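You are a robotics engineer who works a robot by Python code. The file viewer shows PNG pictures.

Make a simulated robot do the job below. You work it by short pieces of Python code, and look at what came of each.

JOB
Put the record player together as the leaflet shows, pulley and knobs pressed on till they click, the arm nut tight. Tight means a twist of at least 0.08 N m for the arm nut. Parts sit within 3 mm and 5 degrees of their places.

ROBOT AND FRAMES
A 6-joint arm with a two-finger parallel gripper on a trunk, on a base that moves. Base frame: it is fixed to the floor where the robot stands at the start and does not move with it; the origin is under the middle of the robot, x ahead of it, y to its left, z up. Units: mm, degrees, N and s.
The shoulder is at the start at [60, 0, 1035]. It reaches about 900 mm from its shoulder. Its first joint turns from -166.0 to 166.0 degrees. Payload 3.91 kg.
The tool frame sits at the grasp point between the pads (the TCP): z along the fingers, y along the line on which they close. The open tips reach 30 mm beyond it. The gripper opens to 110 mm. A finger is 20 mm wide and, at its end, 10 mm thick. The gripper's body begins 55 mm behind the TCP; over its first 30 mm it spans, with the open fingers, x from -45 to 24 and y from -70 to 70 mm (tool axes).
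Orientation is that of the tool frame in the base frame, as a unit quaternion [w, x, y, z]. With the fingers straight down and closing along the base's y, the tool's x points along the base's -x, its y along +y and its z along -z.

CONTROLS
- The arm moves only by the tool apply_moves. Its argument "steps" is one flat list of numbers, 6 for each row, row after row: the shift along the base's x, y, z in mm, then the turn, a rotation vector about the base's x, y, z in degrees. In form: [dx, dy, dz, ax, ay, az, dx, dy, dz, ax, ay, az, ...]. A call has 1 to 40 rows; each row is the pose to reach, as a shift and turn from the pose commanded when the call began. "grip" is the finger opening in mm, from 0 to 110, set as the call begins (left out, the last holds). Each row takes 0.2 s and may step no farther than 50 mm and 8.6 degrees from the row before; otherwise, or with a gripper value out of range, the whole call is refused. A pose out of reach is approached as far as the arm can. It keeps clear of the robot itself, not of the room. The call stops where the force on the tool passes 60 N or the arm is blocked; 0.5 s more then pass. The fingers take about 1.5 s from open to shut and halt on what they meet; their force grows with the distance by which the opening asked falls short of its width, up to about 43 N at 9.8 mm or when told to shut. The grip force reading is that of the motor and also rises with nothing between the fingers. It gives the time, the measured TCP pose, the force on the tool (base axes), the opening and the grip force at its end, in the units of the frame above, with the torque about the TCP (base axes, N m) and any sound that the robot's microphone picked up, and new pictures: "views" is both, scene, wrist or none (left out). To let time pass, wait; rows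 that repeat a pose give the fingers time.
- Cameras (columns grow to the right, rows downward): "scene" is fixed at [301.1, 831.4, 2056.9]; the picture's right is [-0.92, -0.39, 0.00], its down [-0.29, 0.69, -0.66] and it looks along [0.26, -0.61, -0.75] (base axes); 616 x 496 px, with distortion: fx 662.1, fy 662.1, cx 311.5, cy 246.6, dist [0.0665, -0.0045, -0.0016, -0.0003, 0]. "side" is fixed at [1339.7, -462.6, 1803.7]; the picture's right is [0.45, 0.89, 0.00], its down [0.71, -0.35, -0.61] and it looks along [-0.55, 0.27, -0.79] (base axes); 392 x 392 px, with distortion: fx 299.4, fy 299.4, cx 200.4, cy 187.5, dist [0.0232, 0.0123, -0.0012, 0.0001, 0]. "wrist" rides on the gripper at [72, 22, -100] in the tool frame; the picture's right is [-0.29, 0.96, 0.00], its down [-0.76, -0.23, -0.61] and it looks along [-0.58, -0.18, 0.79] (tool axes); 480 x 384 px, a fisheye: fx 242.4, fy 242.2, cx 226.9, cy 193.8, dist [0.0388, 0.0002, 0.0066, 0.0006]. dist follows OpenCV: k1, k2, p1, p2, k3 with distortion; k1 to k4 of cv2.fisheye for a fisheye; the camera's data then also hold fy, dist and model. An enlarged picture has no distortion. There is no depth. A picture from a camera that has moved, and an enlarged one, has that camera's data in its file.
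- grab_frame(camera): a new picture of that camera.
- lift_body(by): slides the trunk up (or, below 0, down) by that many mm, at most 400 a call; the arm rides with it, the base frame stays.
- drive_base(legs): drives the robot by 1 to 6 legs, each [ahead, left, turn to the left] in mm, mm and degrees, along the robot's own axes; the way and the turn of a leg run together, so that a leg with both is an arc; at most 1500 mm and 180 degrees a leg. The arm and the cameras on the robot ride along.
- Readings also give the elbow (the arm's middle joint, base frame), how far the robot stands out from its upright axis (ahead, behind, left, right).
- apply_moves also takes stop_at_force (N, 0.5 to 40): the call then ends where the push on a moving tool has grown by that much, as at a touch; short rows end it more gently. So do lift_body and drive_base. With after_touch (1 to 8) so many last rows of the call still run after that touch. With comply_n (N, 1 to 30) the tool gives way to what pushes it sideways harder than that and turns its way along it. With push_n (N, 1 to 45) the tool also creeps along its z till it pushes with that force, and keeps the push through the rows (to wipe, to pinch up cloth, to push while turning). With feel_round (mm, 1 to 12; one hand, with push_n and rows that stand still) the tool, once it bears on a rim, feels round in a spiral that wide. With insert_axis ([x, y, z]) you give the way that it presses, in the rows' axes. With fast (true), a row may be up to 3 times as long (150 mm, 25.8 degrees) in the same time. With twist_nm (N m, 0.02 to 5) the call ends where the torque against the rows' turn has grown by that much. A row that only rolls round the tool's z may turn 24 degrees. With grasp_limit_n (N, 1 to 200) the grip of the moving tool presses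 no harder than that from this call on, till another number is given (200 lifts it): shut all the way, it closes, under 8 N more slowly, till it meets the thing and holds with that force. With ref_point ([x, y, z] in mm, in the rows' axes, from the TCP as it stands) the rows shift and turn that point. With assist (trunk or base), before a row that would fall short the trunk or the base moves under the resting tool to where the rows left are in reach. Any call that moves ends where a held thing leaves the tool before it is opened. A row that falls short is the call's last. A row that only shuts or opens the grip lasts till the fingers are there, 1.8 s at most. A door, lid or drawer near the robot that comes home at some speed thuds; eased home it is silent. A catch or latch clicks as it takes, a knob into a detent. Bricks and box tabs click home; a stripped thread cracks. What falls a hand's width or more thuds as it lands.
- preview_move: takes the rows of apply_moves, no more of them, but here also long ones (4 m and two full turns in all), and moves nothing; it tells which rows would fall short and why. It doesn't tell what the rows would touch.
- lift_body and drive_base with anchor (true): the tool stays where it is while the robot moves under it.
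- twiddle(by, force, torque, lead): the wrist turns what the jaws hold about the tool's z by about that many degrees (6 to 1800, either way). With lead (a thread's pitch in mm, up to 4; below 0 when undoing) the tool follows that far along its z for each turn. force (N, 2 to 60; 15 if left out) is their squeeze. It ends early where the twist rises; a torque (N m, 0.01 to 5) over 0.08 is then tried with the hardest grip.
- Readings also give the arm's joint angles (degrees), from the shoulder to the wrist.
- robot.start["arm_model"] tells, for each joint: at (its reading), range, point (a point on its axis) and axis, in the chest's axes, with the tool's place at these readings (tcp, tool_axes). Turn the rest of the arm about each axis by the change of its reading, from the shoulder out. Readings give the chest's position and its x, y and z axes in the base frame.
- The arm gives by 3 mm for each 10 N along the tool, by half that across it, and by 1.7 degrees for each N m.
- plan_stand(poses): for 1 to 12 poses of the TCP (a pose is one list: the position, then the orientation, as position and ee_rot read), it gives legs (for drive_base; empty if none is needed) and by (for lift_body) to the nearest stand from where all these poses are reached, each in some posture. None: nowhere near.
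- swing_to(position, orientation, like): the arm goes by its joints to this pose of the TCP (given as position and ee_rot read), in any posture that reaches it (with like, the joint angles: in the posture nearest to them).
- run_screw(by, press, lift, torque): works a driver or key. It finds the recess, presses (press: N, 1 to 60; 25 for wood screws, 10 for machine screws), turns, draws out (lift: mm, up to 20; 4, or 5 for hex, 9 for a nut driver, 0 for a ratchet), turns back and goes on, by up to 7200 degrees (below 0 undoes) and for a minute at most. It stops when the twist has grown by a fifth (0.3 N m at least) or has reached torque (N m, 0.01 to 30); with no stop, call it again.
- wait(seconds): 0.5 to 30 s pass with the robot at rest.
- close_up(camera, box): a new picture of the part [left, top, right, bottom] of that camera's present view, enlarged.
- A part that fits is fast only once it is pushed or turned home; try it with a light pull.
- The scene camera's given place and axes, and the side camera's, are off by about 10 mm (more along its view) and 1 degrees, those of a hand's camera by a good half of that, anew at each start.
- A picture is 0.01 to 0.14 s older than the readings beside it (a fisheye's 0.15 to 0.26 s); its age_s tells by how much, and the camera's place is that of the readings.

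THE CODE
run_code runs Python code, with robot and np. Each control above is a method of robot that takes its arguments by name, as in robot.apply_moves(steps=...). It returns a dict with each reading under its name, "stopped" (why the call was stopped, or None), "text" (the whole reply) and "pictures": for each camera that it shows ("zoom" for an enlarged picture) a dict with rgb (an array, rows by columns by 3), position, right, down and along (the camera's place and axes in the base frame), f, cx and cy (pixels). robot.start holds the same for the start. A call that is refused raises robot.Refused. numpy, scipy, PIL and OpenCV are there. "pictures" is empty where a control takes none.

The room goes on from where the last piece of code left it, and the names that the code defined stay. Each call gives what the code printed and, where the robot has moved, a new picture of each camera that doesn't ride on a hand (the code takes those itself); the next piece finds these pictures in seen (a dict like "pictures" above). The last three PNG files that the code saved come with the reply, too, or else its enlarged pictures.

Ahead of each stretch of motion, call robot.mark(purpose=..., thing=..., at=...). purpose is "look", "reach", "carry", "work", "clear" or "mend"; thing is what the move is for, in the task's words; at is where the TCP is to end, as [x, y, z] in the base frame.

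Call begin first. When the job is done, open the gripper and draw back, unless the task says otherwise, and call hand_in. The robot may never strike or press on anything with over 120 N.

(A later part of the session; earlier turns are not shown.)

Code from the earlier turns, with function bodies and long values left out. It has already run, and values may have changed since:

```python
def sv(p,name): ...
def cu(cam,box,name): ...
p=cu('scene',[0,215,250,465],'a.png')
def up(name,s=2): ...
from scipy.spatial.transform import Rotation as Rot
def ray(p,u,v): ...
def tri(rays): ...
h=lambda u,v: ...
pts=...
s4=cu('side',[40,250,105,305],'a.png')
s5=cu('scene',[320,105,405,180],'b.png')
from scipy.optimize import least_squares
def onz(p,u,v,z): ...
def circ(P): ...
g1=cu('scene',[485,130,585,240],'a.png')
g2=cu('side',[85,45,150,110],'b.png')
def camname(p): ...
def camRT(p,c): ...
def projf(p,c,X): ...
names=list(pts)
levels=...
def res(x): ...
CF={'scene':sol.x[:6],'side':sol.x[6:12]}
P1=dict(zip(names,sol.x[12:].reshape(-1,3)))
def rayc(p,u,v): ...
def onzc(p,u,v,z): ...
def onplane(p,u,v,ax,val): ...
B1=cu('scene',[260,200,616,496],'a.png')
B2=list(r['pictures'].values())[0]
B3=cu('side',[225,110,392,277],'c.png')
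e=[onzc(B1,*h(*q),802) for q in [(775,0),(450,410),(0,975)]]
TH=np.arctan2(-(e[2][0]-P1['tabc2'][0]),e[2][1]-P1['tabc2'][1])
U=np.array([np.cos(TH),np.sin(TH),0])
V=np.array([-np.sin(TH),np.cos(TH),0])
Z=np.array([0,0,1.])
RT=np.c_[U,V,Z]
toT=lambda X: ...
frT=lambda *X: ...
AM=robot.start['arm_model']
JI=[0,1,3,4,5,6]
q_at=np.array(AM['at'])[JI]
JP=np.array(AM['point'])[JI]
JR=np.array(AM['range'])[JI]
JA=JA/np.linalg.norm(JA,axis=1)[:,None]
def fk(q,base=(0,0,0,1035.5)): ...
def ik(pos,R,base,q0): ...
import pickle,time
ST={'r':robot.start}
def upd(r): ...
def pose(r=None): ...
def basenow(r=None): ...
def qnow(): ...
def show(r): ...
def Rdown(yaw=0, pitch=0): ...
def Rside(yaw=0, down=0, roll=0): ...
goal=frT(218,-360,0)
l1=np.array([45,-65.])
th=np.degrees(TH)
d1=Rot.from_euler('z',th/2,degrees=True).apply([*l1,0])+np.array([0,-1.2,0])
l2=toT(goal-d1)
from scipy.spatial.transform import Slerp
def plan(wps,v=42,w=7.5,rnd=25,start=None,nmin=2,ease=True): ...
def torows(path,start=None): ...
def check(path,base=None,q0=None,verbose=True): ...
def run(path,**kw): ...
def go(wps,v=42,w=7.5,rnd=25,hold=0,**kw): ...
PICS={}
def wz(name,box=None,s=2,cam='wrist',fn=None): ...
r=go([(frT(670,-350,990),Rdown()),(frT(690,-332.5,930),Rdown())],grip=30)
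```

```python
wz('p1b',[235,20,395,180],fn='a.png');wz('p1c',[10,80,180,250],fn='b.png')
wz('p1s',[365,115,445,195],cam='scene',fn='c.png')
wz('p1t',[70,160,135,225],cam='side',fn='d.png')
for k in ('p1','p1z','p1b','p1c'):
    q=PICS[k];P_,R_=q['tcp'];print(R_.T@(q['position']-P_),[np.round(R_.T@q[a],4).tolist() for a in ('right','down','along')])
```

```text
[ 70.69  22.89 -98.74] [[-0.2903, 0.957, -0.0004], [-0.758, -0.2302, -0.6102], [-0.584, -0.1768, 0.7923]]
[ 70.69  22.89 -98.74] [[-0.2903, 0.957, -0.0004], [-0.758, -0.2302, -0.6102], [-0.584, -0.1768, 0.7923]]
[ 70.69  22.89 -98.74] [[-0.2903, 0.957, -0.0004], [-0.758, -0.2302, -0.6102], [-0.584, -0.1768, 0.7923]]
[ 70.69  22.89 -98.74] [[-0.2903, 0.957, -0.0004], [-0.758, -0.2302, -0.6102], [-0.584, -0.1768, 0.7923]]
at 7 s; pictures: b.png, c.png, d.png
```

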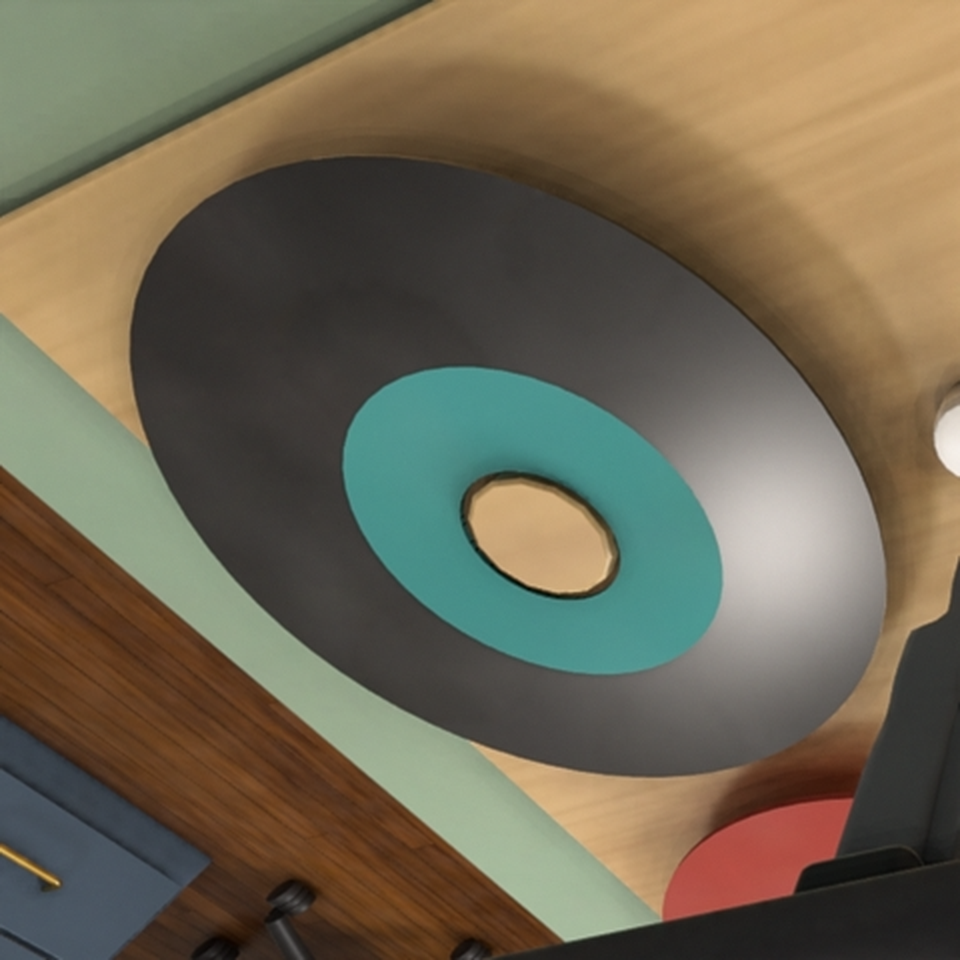

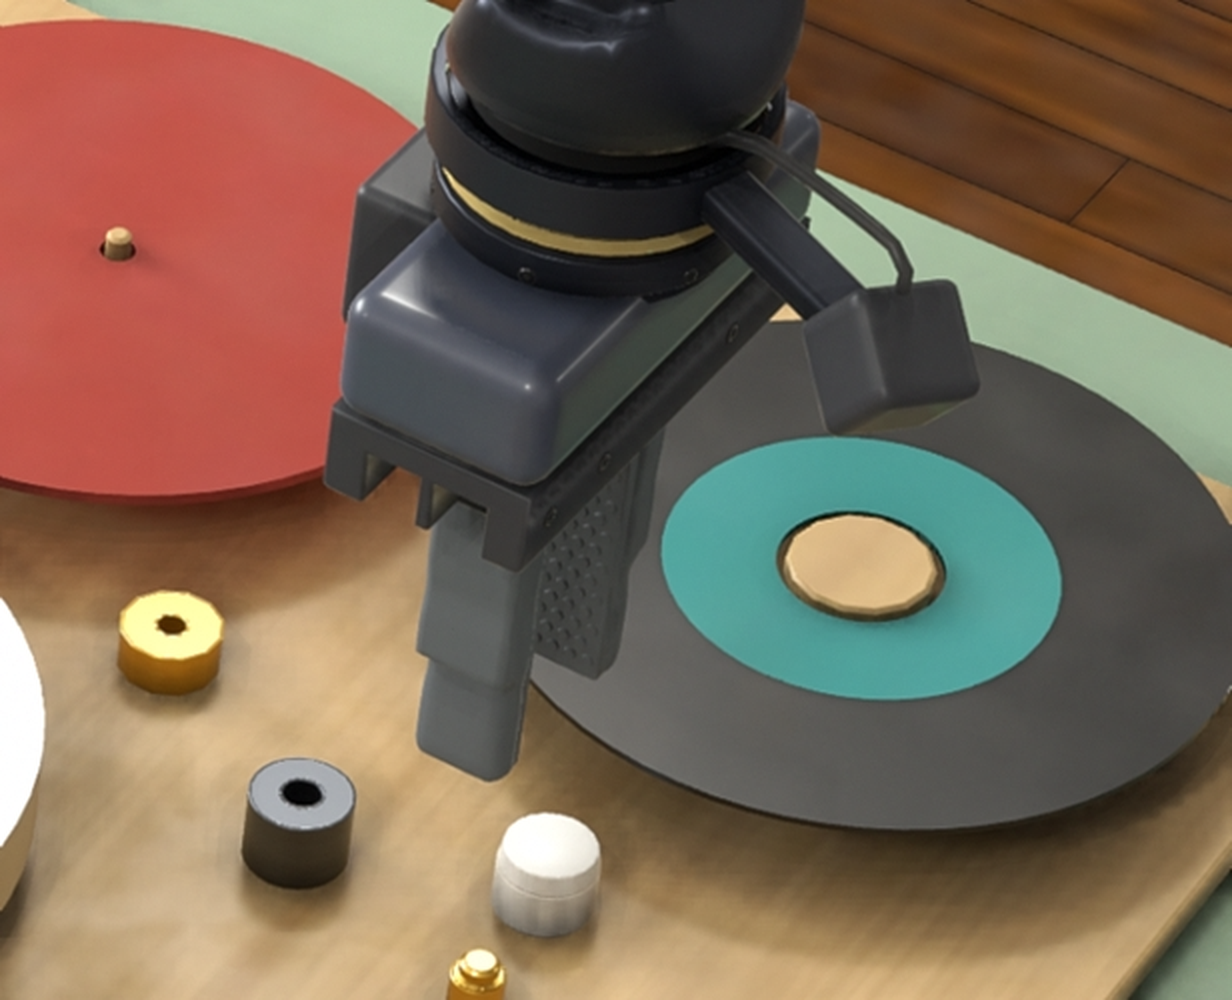

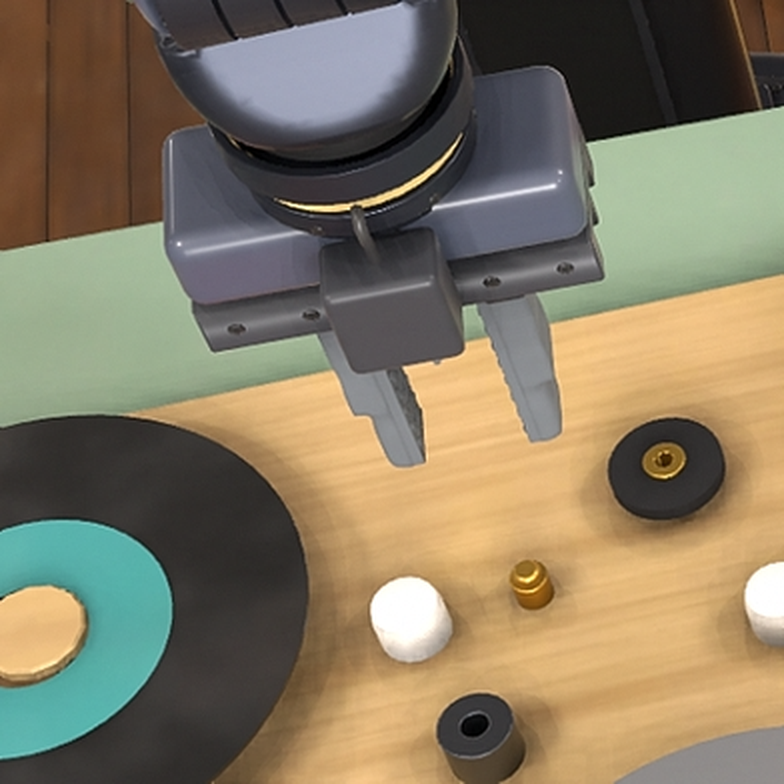

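View /workdir/runs/start0/a.png

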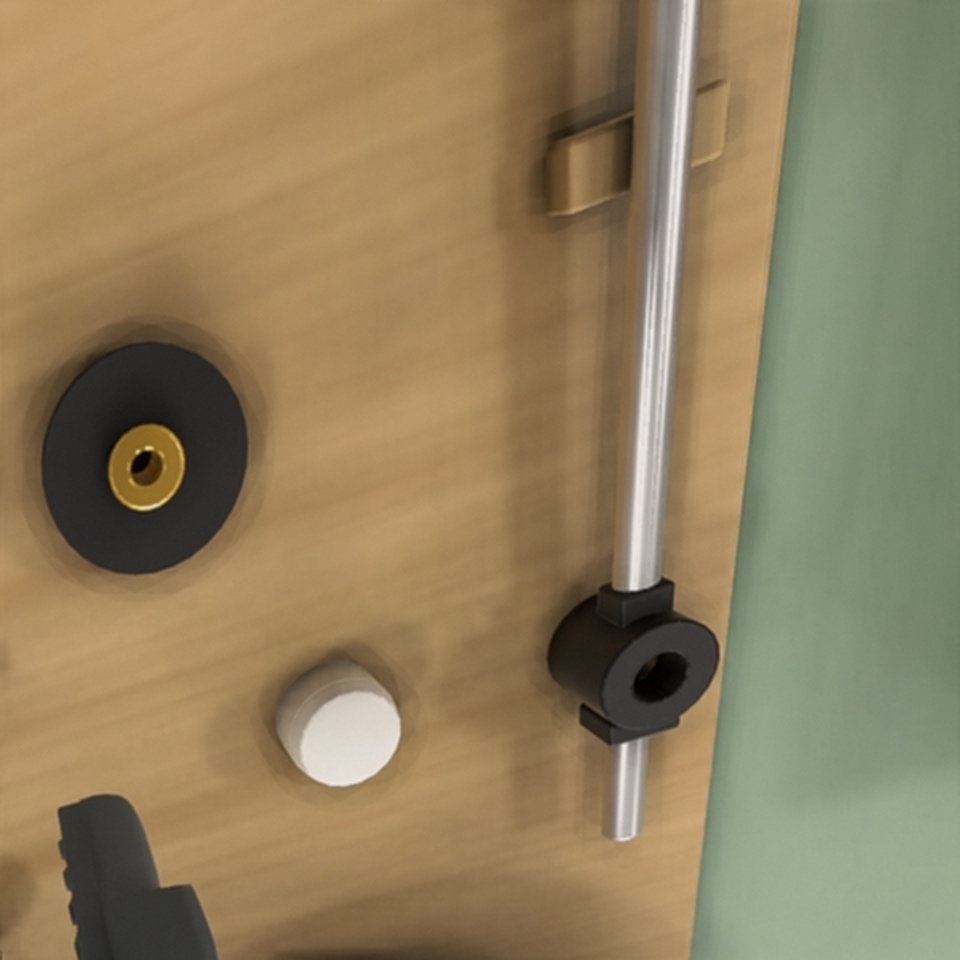

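```python
def orth(R):
    a,_,b=np.linalg.svd(R);return a@b
MR0=orth(np.array([[-0.2903,0.957,-0.0004],[-0.758,-0.2302,-0.6102],[-0.584,-0.1768,0.7923]]).T);MT0=np.array([71,22,-98.])
OBS=[]  # (pic, uv, key) key: str world point, or tuple tool point
for k,v in pts.items():
    for p_,uv in v:
        p_.setdefault('cam',camname(p_));OBS.append((p_,np.array(uv),k))
T_start=(np.array([277.5,-284.9,1100.2]),Rot.from_quat([0.001,1,0,0]).as_matrix())
for p_ in (g1,g2,B2): p_['tcp']=T_start
g1['cam']='scene';g2['cam']='side';B2['cam']='wrist'
def ob(p_,u,v,key):
    if isinstance(p_,str): p_=PICS[p_]
    OBS.append((p_,np.array(h(u,v)),key))
ob(g1,418,872,(-10,65,30));ob(g1,510,895,(10,65,30))
ob(g2,289,662,(-10,-55,30));ob(g2,615,569,(-10,55,30))
ob(B2,160,709,(10,-55,30));ob(B2,188,757,(-10,-55,30));ob(B2,537,602,(10,55,30));ob(B2,541,665,(-10,55,30))
ob(B2,306,838,'idler');ob(B2,407,762,'boardc2');ob(B2,9,797,'boardc3')
g=15.2
ob('p1z',291,432,(10,-g,30));ob('p1z',351,572,(-10,-g,30));ob('p1z',575,352,(10,g,30))
ob('p1z',437,229,'pulley');ob('p1z',434,557,'cw');ob('p1z',352,791,'nut');ob('p1z',226,331,'knobA')
ob('p1b',147,466,'idler');ob('p1b',660,676,'armhub');ob('p1b',349,739,'knobB');ob('p1c',541,537,'record')
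ob('p1s',302,792,'cw');ob('p1s',171,624,'nut');ob('p1s',861,562,'record');ob('p1s',479,960,'pulley');ob('p1s',549,846,'knobA')
ob('p1s',598,679,(10,-g,30))
ob('p1t',426,463,(-10,-g,30));ob('p1t',532,442,(-10,g,30));ob('p1t',528,569,'pulley');ob('p1t',664,460,'idler');ob('p1t',475,725,'cw')
CAL={'scene':CF['scene'],'side':CF['side'],'wrist':np.zeros(6)};PW=dict(P1);DT={}
def tkey(p_): return tuple(np.round(p_['tcp'][0],2))
def toolpose(p_,DT_=None):
    DT_=DT if DT_ is None else DT_
    P_,R_=p_['tcp'];d=DT_.get(tkey(p_))
    if d is None: return P_,R_
    return P_+d[:3],Rot.from_rotvec(d[3:]).as_matrix()@R_
def campose(p_,C=None,DT_=None):
    C=C or CAL;c=C[p_['cam']]
    if p_['cam']!='wrist':
        if '_R' not in p_: p_['_R']=orth(np.array([p_['right'],p_['down'],p_['along']]).T)
        return Rot.from_rotvec(c[3:]).as_matrix()@p_['_R'],np.array(p_['position'])+c[:3]
    P_,R_=toolpose(p_,DT_)
    return R_@Rot.from_rotvec(c[3:]).as_matrix()@MR0,P_+R_@(MT0+c[:3])
def prj(p_,X,C=None,DT_=None):
    R_,t=campose(p_,C,DT_);x=(np.array(X,float)-t)@R_
    return np.stack([p_['cx']+p_['f']*x[...,0]/x[...,2],p_['cy']+p_['f']*x[...,1]/x[...,2]],-1),x[...,2]
def rayx(p_,u,v,s=2):
    if isinstance(p_,str): p_=PICS[p_]
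    u,v=(u+.5)/s-.5,(v+.5)/s-.5
    R_,t=campose(p_);d=R_@np.array([(u-p_['cx'])/p_['f'],(v-p_['cy'])/p_['f'],1]);return t,d/np.linalg.norm(d)
def atz(p_,u,v,z,s=2):
    o,d=rayx(p_,u,v,s);return o+d*(z-o[2])/d[2]
ZPRI={}
def bundle(verbose=True):
    global CAL,PW,DT
    cnt={}
    for p_,uv,k in OBS:
        if isinstance(k,str): cnt.setdefault(k,[]).append((p_,uv))
    nm=[k for k in cnt if len(cnt[k])>1]
    for k in nm:
        if k not in PW: PW[k]=tri([rayx(p_,*uv,s=1) for p_,uv in cnt[k]])[0]
    tk=sorted({tkey(p_) for p_,uv,k in OBS if p_['cam']=='wrist' or not isinstance(k,str)})
    use=[o for o in OBS if not isinstance(o[2],str) or o[2] in nm]
    bypic={}
    for p_,uv,k in use: bypic.setdefault(id(p_),[p_,[],[]]);bypic[id(p_)][1].append(uv);bypic[id(p_)][2].append(k)
    def unpack(x):
        return {'scene':x[:6],'side':x[6:12],'wrist':x[12:18]},dict(zip(tk,x[18:18+6*len(tk)].reshape(-1,6))),dict(zip(nm,x[18+6*len(tk):].reshape(-1,3)))
    def f(x,rep=False):
        C,D,X=unpack(x);o=[];R_=[]
        for p_,uvs,ks in bypic.values():
            W=[]
            for k in ks:
                if isinstance(k,str): W.append(X[k])
                else:
                    a,b=toolpose(p_,D);W.append(a+b@np.array(k,float))
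            uv,d=prj(p_,np.array(W),C,D);e=(uv-np.array(uvs))*(d/p_['f'])[:,None]
            sg=np.sqrt((0.7*d/p_['f'])**2+0.15**2+np.array([0 if isinstance(k,str) else 0.35**2 for k in ks]))
            o+=list((e/sg[:,None]).ravel())
            if rep: R_+=[(p_['cam'],k,np.round(ee,1).tolist()) for k,ee,s_ in zip(ks,e,sg) if np.linalg.norm(ee)>2.2*s_]
        for L in levels:
            z=np.array([X[k][2] for k in L if k in X]);o+=list((z-z.mean())/0.4)
        for k,(z,s_) in ZPRI.items(): o.append((X[k][2]-z)/s_)
        for n in ('scene','side'): o+=list(C[n][:3]/10)+list(C[n][3:]/0.015)
        o+=list(C['wrist'][:3]/5)+list(C['wrist'][3:]/0.01)
        for d in D.values(): o+=list(d[:3]/0.6)+list(d[3:]/0.002)
        return R_ if rep else np.array(o)
    x0=np.r_[CAL['scene'],CAL['side'],CAL['wrist'],np.concatenate([DT.get(k,np.zeros(6)) for k in tk]),np.concatenate([PW[k] for k in nm])]
    sc=np.r_[np.tile([5,5,5,.005,.005,.005],3+len(tk)),[5]*(3*len(nm))]
    s=least_squares(f,x0,loss='soft_l1',x_scale=sc,max_nfev=25)
    CAL,DT,X=unpack(s.x);PW.update(X)
    if verbose:
        print('rms',np.sqrt(np.mean(s.fun**2)).round(2),{k:(c[:3].round(1).tolist(),np.degrees(c[3:]).round(2).tolist()) for k,c in CAL.items()});print('outliers',f(s.x,True))
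        print('DT',[(toT(d[:3]).round(1).tolist(),np.degrees(toT(d[3:])).round(2).tolist()) for d in DT.values()])
t=time.time();bundle();print(time.time()-t)
for k in names: print(k,toT(PW[k]))
```

```text
rms 0.55 {'scene': ([6.1, -10.5, 4.9], [-0.45, 0.66, 0.35]), 'side': ([-4.8, -3.5, -4.0], [0.02, -0.1, -0.11]), 'wrist': ([0.4, -0.1, 0.4], [-0.38, 0.24, 0.22])}
outliers [('wrist', (10, 15.2, 30), [-1.1, -0.0])]
DT [([0.1, -0.1, -0.5], [0.0, 0.03, 0.01]), ([-0.1, 0.1, 0.5], [0.01, -0.0, -0.01])]
3.443150758743286
platter [ 872.76 -273.46  845.22]
record [ 682.75 -487.51  834.19]
mat [ 877.45 -482.7   834.73]
nut [ 804.4  -391.86  820.6 ]
cw [ 747.67 -354.74  827.28]
knobA [ 695.66 -373.53  826.2 ]
knobB [ 719.82 -257.12  826.35]
pulley [ 690.37 -335.32  824.09]
idler [ 656.85 -287.63  823.22]
armhub [ 721.6  -199.2   833.28]
armtail [ 762.53 -197.26  823.16]
armhead [ 597.12 -202.56  827.41]
boardc1 [ 971.19 -168.48  807.72]
boardc2 [ 575.09 -176.88  807.79]
boardc3 [ 584.44 -592.26  807.81]
boardc4 [ 980.38 -583.41  808.03]
spindle [661.    97.27 903.46]
spindle0 [660.54  97.85 858.01]
motor [709.04 114.19 869.54]
idlerpin [713.43 139.92 874.24]
post [720.51 -52.13 911.29]
vol [576.71 -76.05 870.91]
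tone [575.04 -23.62 871.  ]
pl1 [774.19 -92.96 857.27]
pl2 [559.22 -99.46 857.39]
pl3 [549.91 194.68 857.61]
pl4 [764.99 201.89 857.25]
tabc1 [1003.69 -647.22  799.59]
tabc2 [ 489.66 -647.07  799.57]
pa1 [1087.25 -479.59  802.03]
pa2 [1075.12 -331.95  802.05]
pa3 [1173.82 -324.06  802.08]
pa4 [1185.68 -471.78  801.95]
pa5 [1080.41 -545.9   802.01]
pa6 [1179.35 -546.24  802.03]
pa7 [1079.59 -694.9   802.03]
at 7 s; pictures: none, as the robot has not moved
```

```python
def toolpix(X):
    # raw fisheye pixel of a world point
    p_={'cam':'wrist','tcp':pose()};R_,t=campose(p_);x=(np.array(X,float)-t)@R_
    rr=np.hypot(x[0],x[1]);th=np.arctan2(rr,x[2]);td=th*(1+0.0388*th**2+0.0002*th**4+0.0066*th**6+0.0006*th**8)
    return np.array([226.9+242.4*td*x[0]/rr,193.8+242.2*td*x[1]/rr])
def fixpix(cam,X):
    p_=dict(robot.start['pictures'][cam]);p_['cam']=cam;return prj(p_,X)[0]
def look(name,X,half=45,cam='wrist',fn='a.png',marks=None):
    c=toolpix(X) if cam=='wrist' else fixpix(cam,X)
    W,H={'wrist':(480,384),'scene':(616,496),'side':(392,392)}[cam]
    c=np.clip(c,half,[W-half,H-half])
    p_=wz(name,[c[0]-half,c[1]-half,c[0]+half,c[1]+half],cam=cam,fn=fn)
    for m in marks or []:
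        Xm=PW[m] if isinstance(m,str) else (pose()[0]+pose()[1]@np.array(m,float))
        print('  pred',name,m,(prj(p_,Xm)[0]*2+.5).round())
    return p_
r=go([(PW['pulley']*[1,1,0]+[0,0,866],Rdown())],grip=24)
look('p2',PW['pulley'],70,marks=['pulley','cw','knobA',(10,-12,30),(10,12,30),(-10,-12,30)])
look('p2b',PW['idler'],70,fn='b.png',marks=['idler','knobB'])
```

```text
t 7.6 stop None | T [ 690.11 -336.33  866.8 ] zT [-0. -0. -1.] F [ 1.13 -0.47  0.8 ] M [-0.02  0.07  0.04] gap 24.2 gf 0.0 q [-3.6, 39.0, 0.0, 97.7, -0.1, 43.3, 3.2]
    ["joints allow a turn about the tool's z of: [170.0, -170.0]"]
  pred p2 pulley [484. 512.]
  pred p2 cw [469. 954.]
  pred p2 knobA [162. 655.]
  pred p2 (10, -12, 30) [320. 520.]
  pred p2 (10, 12, 30) [566. 450.]
  pred p2 (-10, -12, 30) [389. 687.]
  pred p2b idler [405. 580.]
  pred p2b knobB [696. 997.]
at 8 s; pictures: scene, side, a.png, b.png
```

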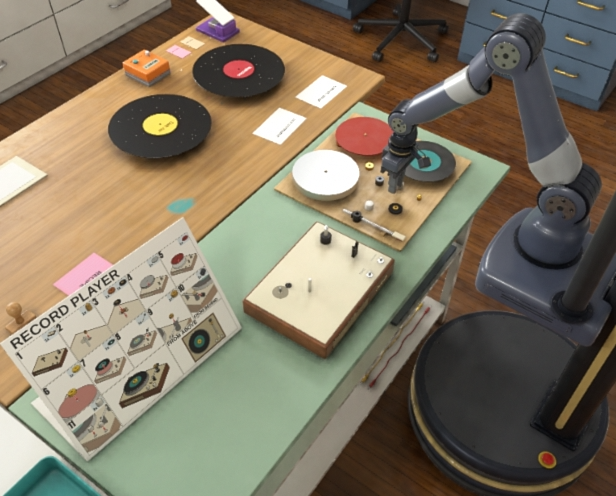

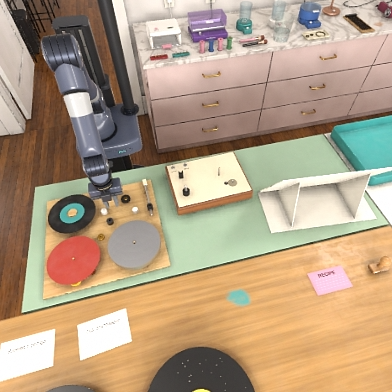

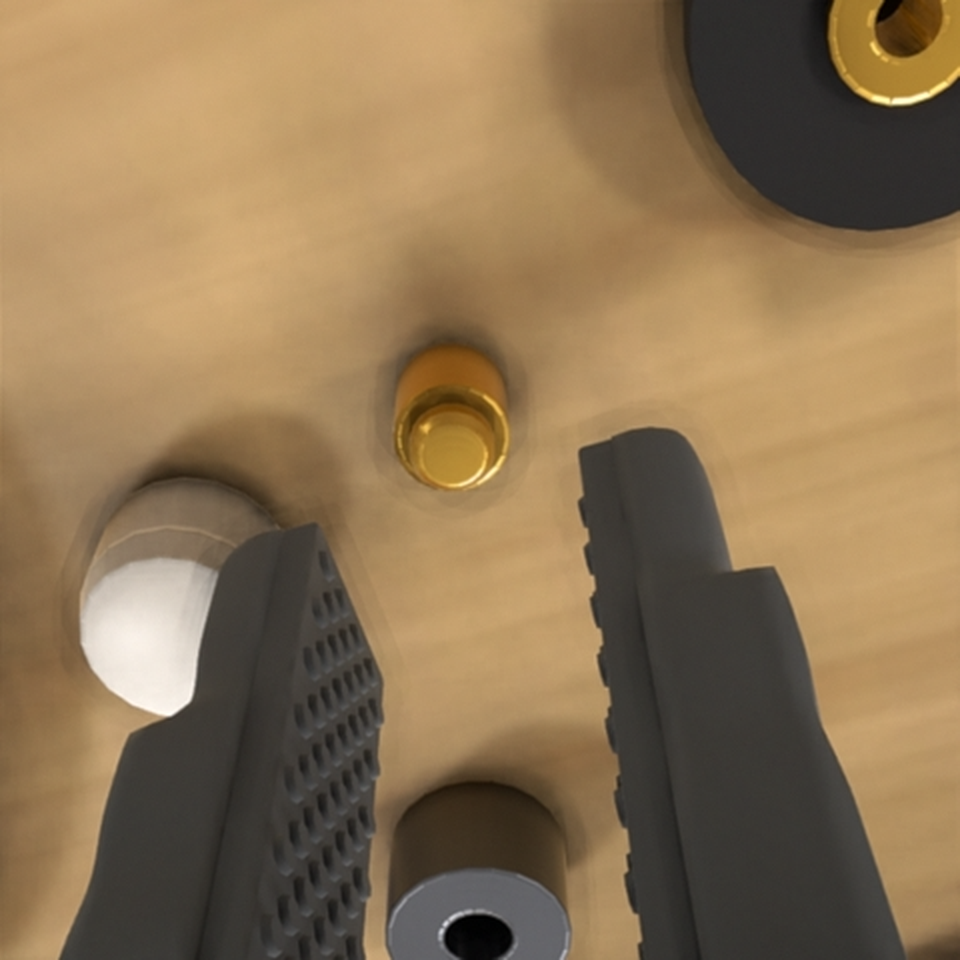

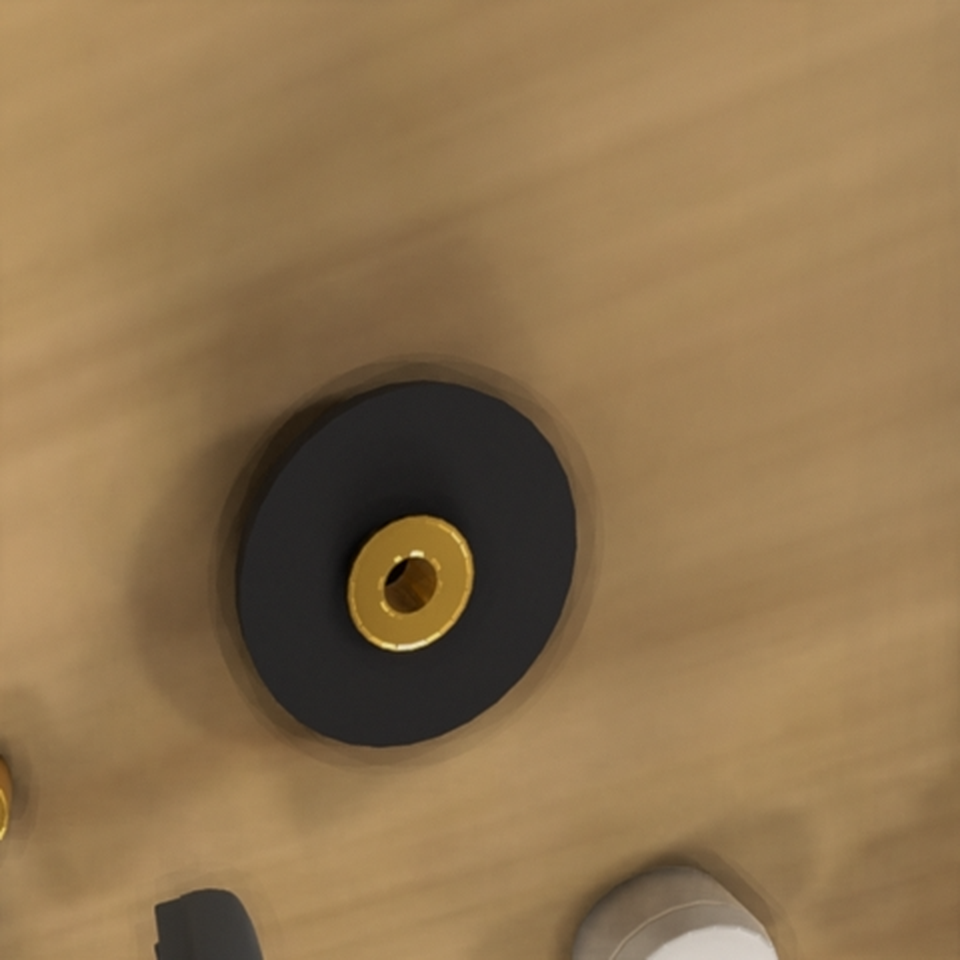

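```python
wz('p2s',[360,150,440,230],cam='scene',fn='a.png')
wz('p2t',[75,170,140,235],cam='side',fn='b.png')
look('p2c',PW['pulley'],70,fn='c.png',marks=['pulley','cw'])
print(PICS['p2']['f'],PICS['p2']['cx'],PICS['p2']['cy'],PICS['p2c']['f'],PICS['p2c']['cx'],PICS['p2c']['cy'])
print(toT(atz('p2',451,453,824)),toT(atz('p1z',437,229,824)),toT(PW['pulley']))
```

```text
pred p2c pulley [484. 512.]
  pred p2c cw [469. 954.]
759.5 239.4 379.3 759.5 239.4 379.3
[ 683.09 -336.63  824.  ] [ 690.54 -335.57  824.  ] [ 690.37 -335.32  824.09]
at 8 s; pictures: a.png, b.png, c.png
```

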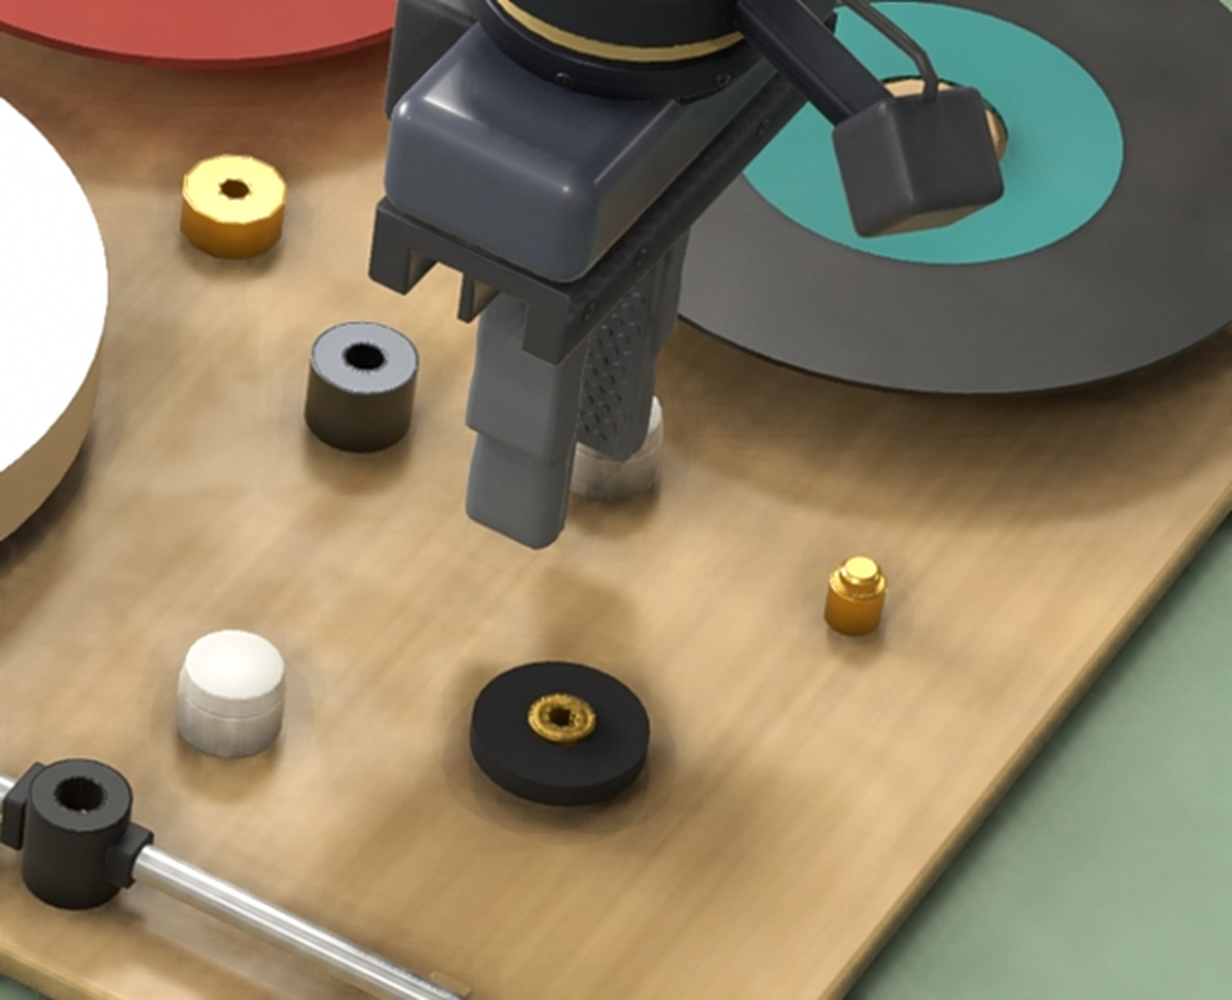

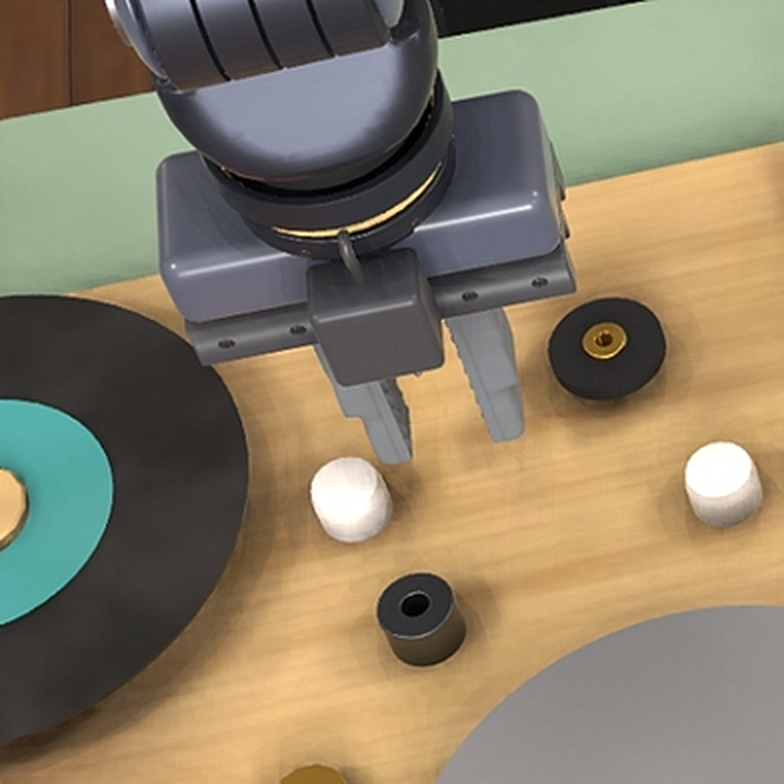

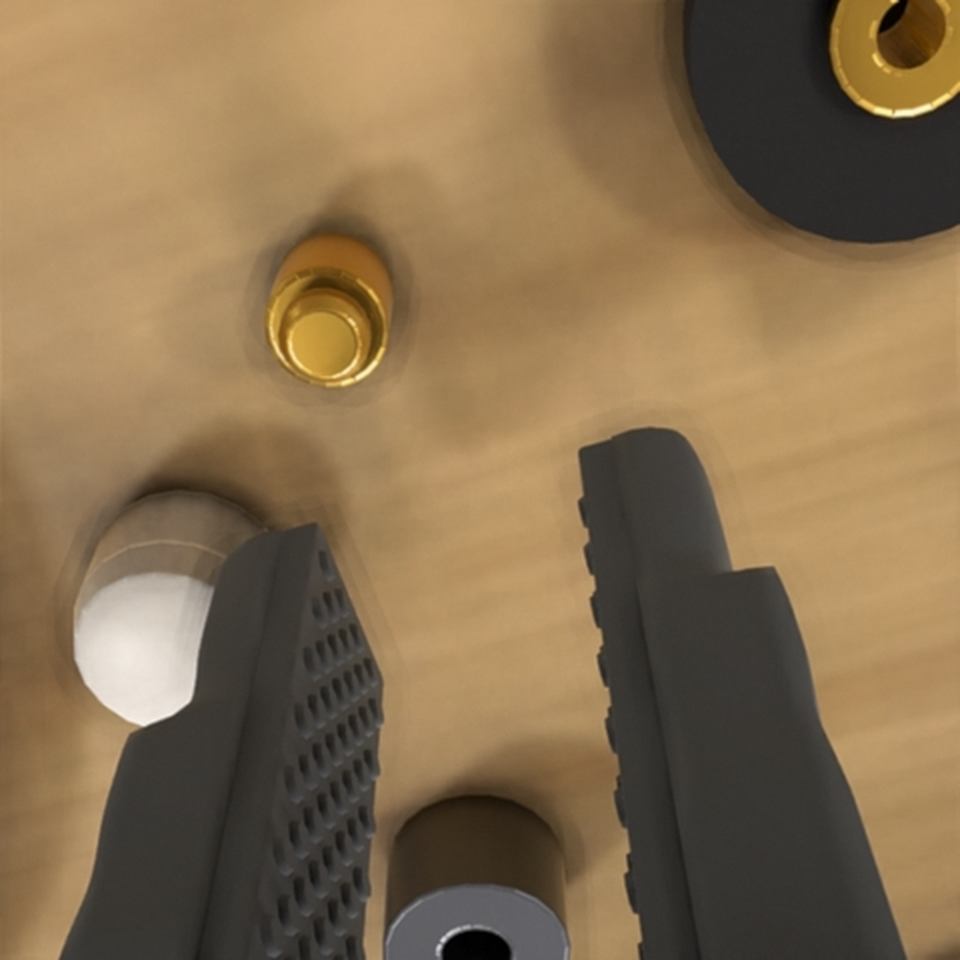

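```python
r=upd(robot.wait(seconds=1.0));show(r)
wz('p3s',[360,150,440,230],cam='scene',fn='a.png')
wz('p3t',[75,165,140,230],cam='side',fn='b.png')
wz('p3',fn='c.png')
```

```text
t 8.8 stop None | T [ 691.09 -336.63  865.4 ] zT [ 0. -0. -1.] F [ 0.49  0.11 -0.4 ] M [-0.    0.01  0.  ] gap 24.2 gf 0.1 q [-3.6, 38.9, 0.0, 97.7, -0.1, 43.3, 3.2]
    ['mean force: [-0.04, -0.32, 0.07]']
at 9 s; pictures: scene, side, a.png, b.png, c.png
```

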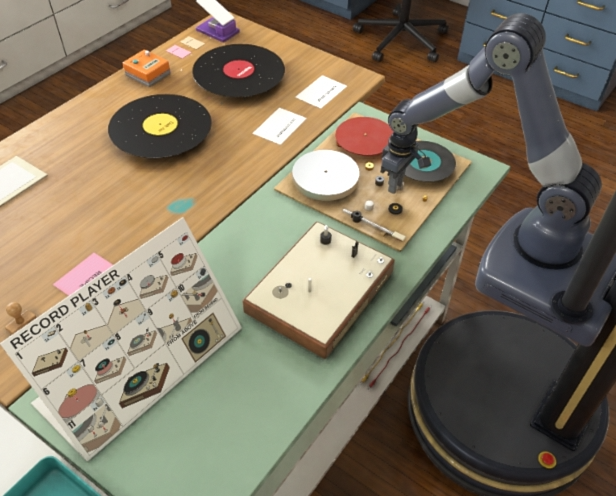

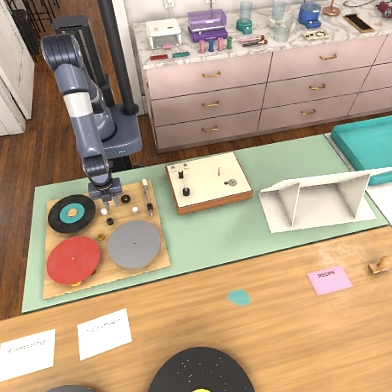

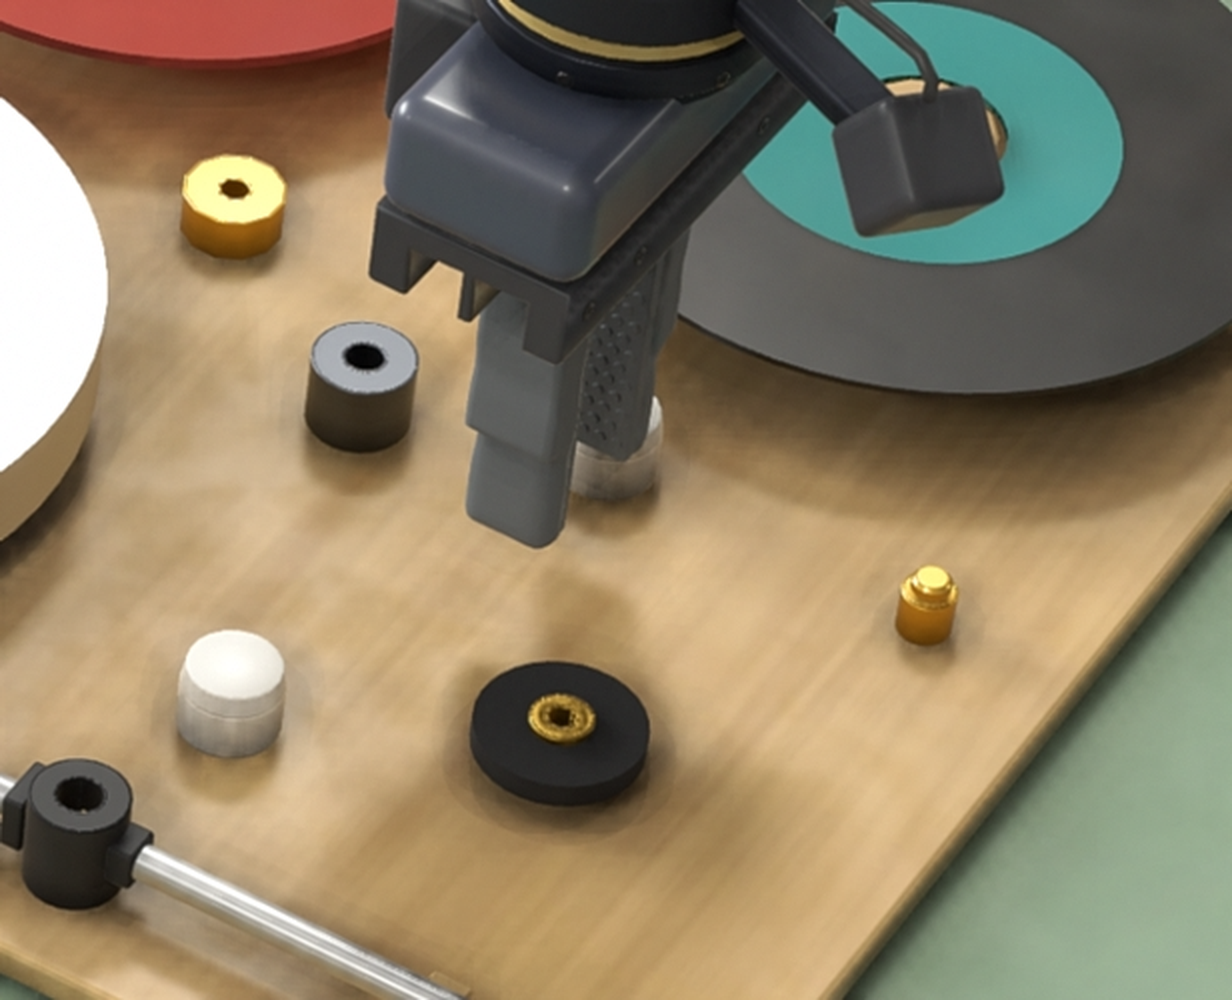

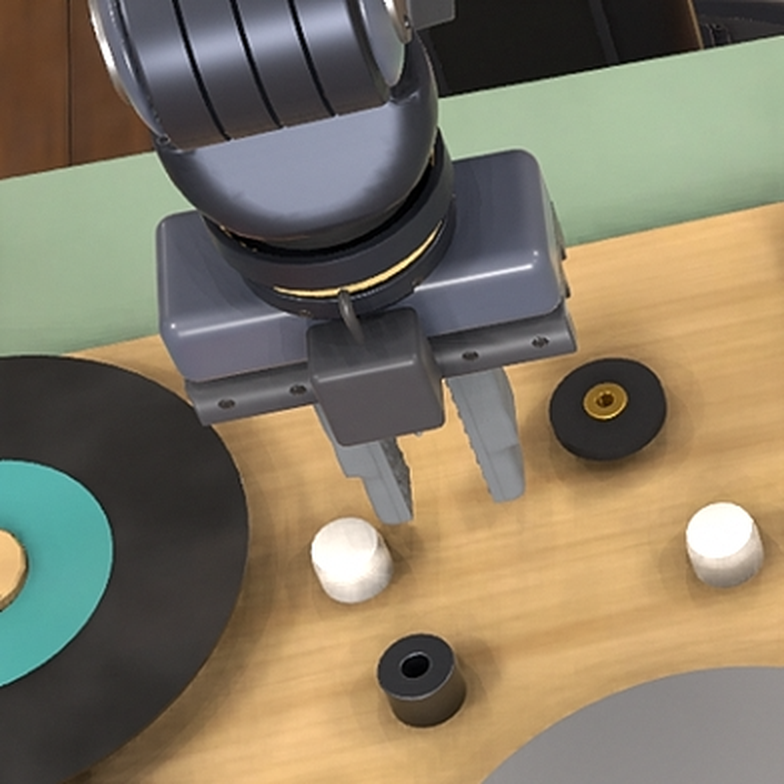

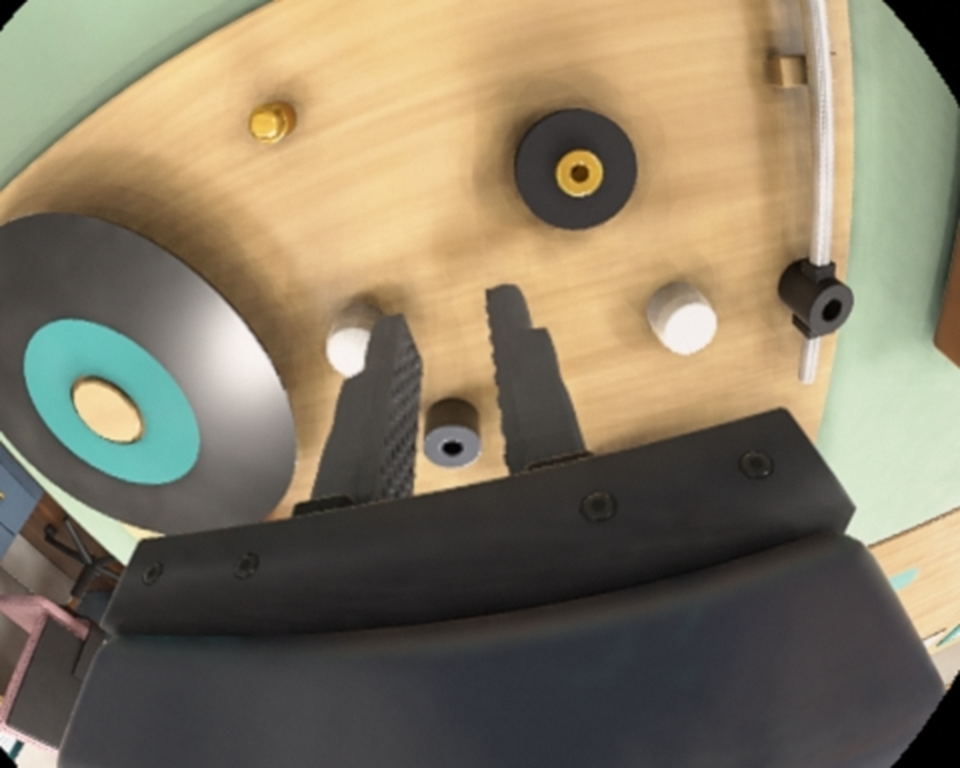

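```python
X=atz('p3s',931,578,824);print(toT(X))
PW['pulley2']=X
look('p3a',X,45,fn='a.png',marks=['pulley2'])
look('p3b',PW['cw']*.5+PW['idler']*.5,95,fn='b.png',marks=['idler','cw','knobB','knobA',(10,-12.1,30),(10,12.1,30),(-10,-12.1,30)])
look('p3c',PW['armhub'],60,fn='c.png',marks=['armhub','knobB'])
```

```text
[ 613.8  -370.38  824.  ]
  pred p3a pulley2 [559. 570.]
  pred p3b idler [636. 127.]
  pred p3b cw [328. 781.]
  pred p3b knobB [901. 510.]
  pred p3b knobA [112. 571.]
  pred p3b (10, -12.1, 30) [223. 478.]
  pred p3b (10, 12.1, 30) [396. 429.]
  pred p3b (-10, -12.1, 30) [272. 594.]
  pred p3c armhub [356. 537.]
  pred p3c knobB [-53. 600.]
at 9 s; pictures: a.png, b.png, c.png
```

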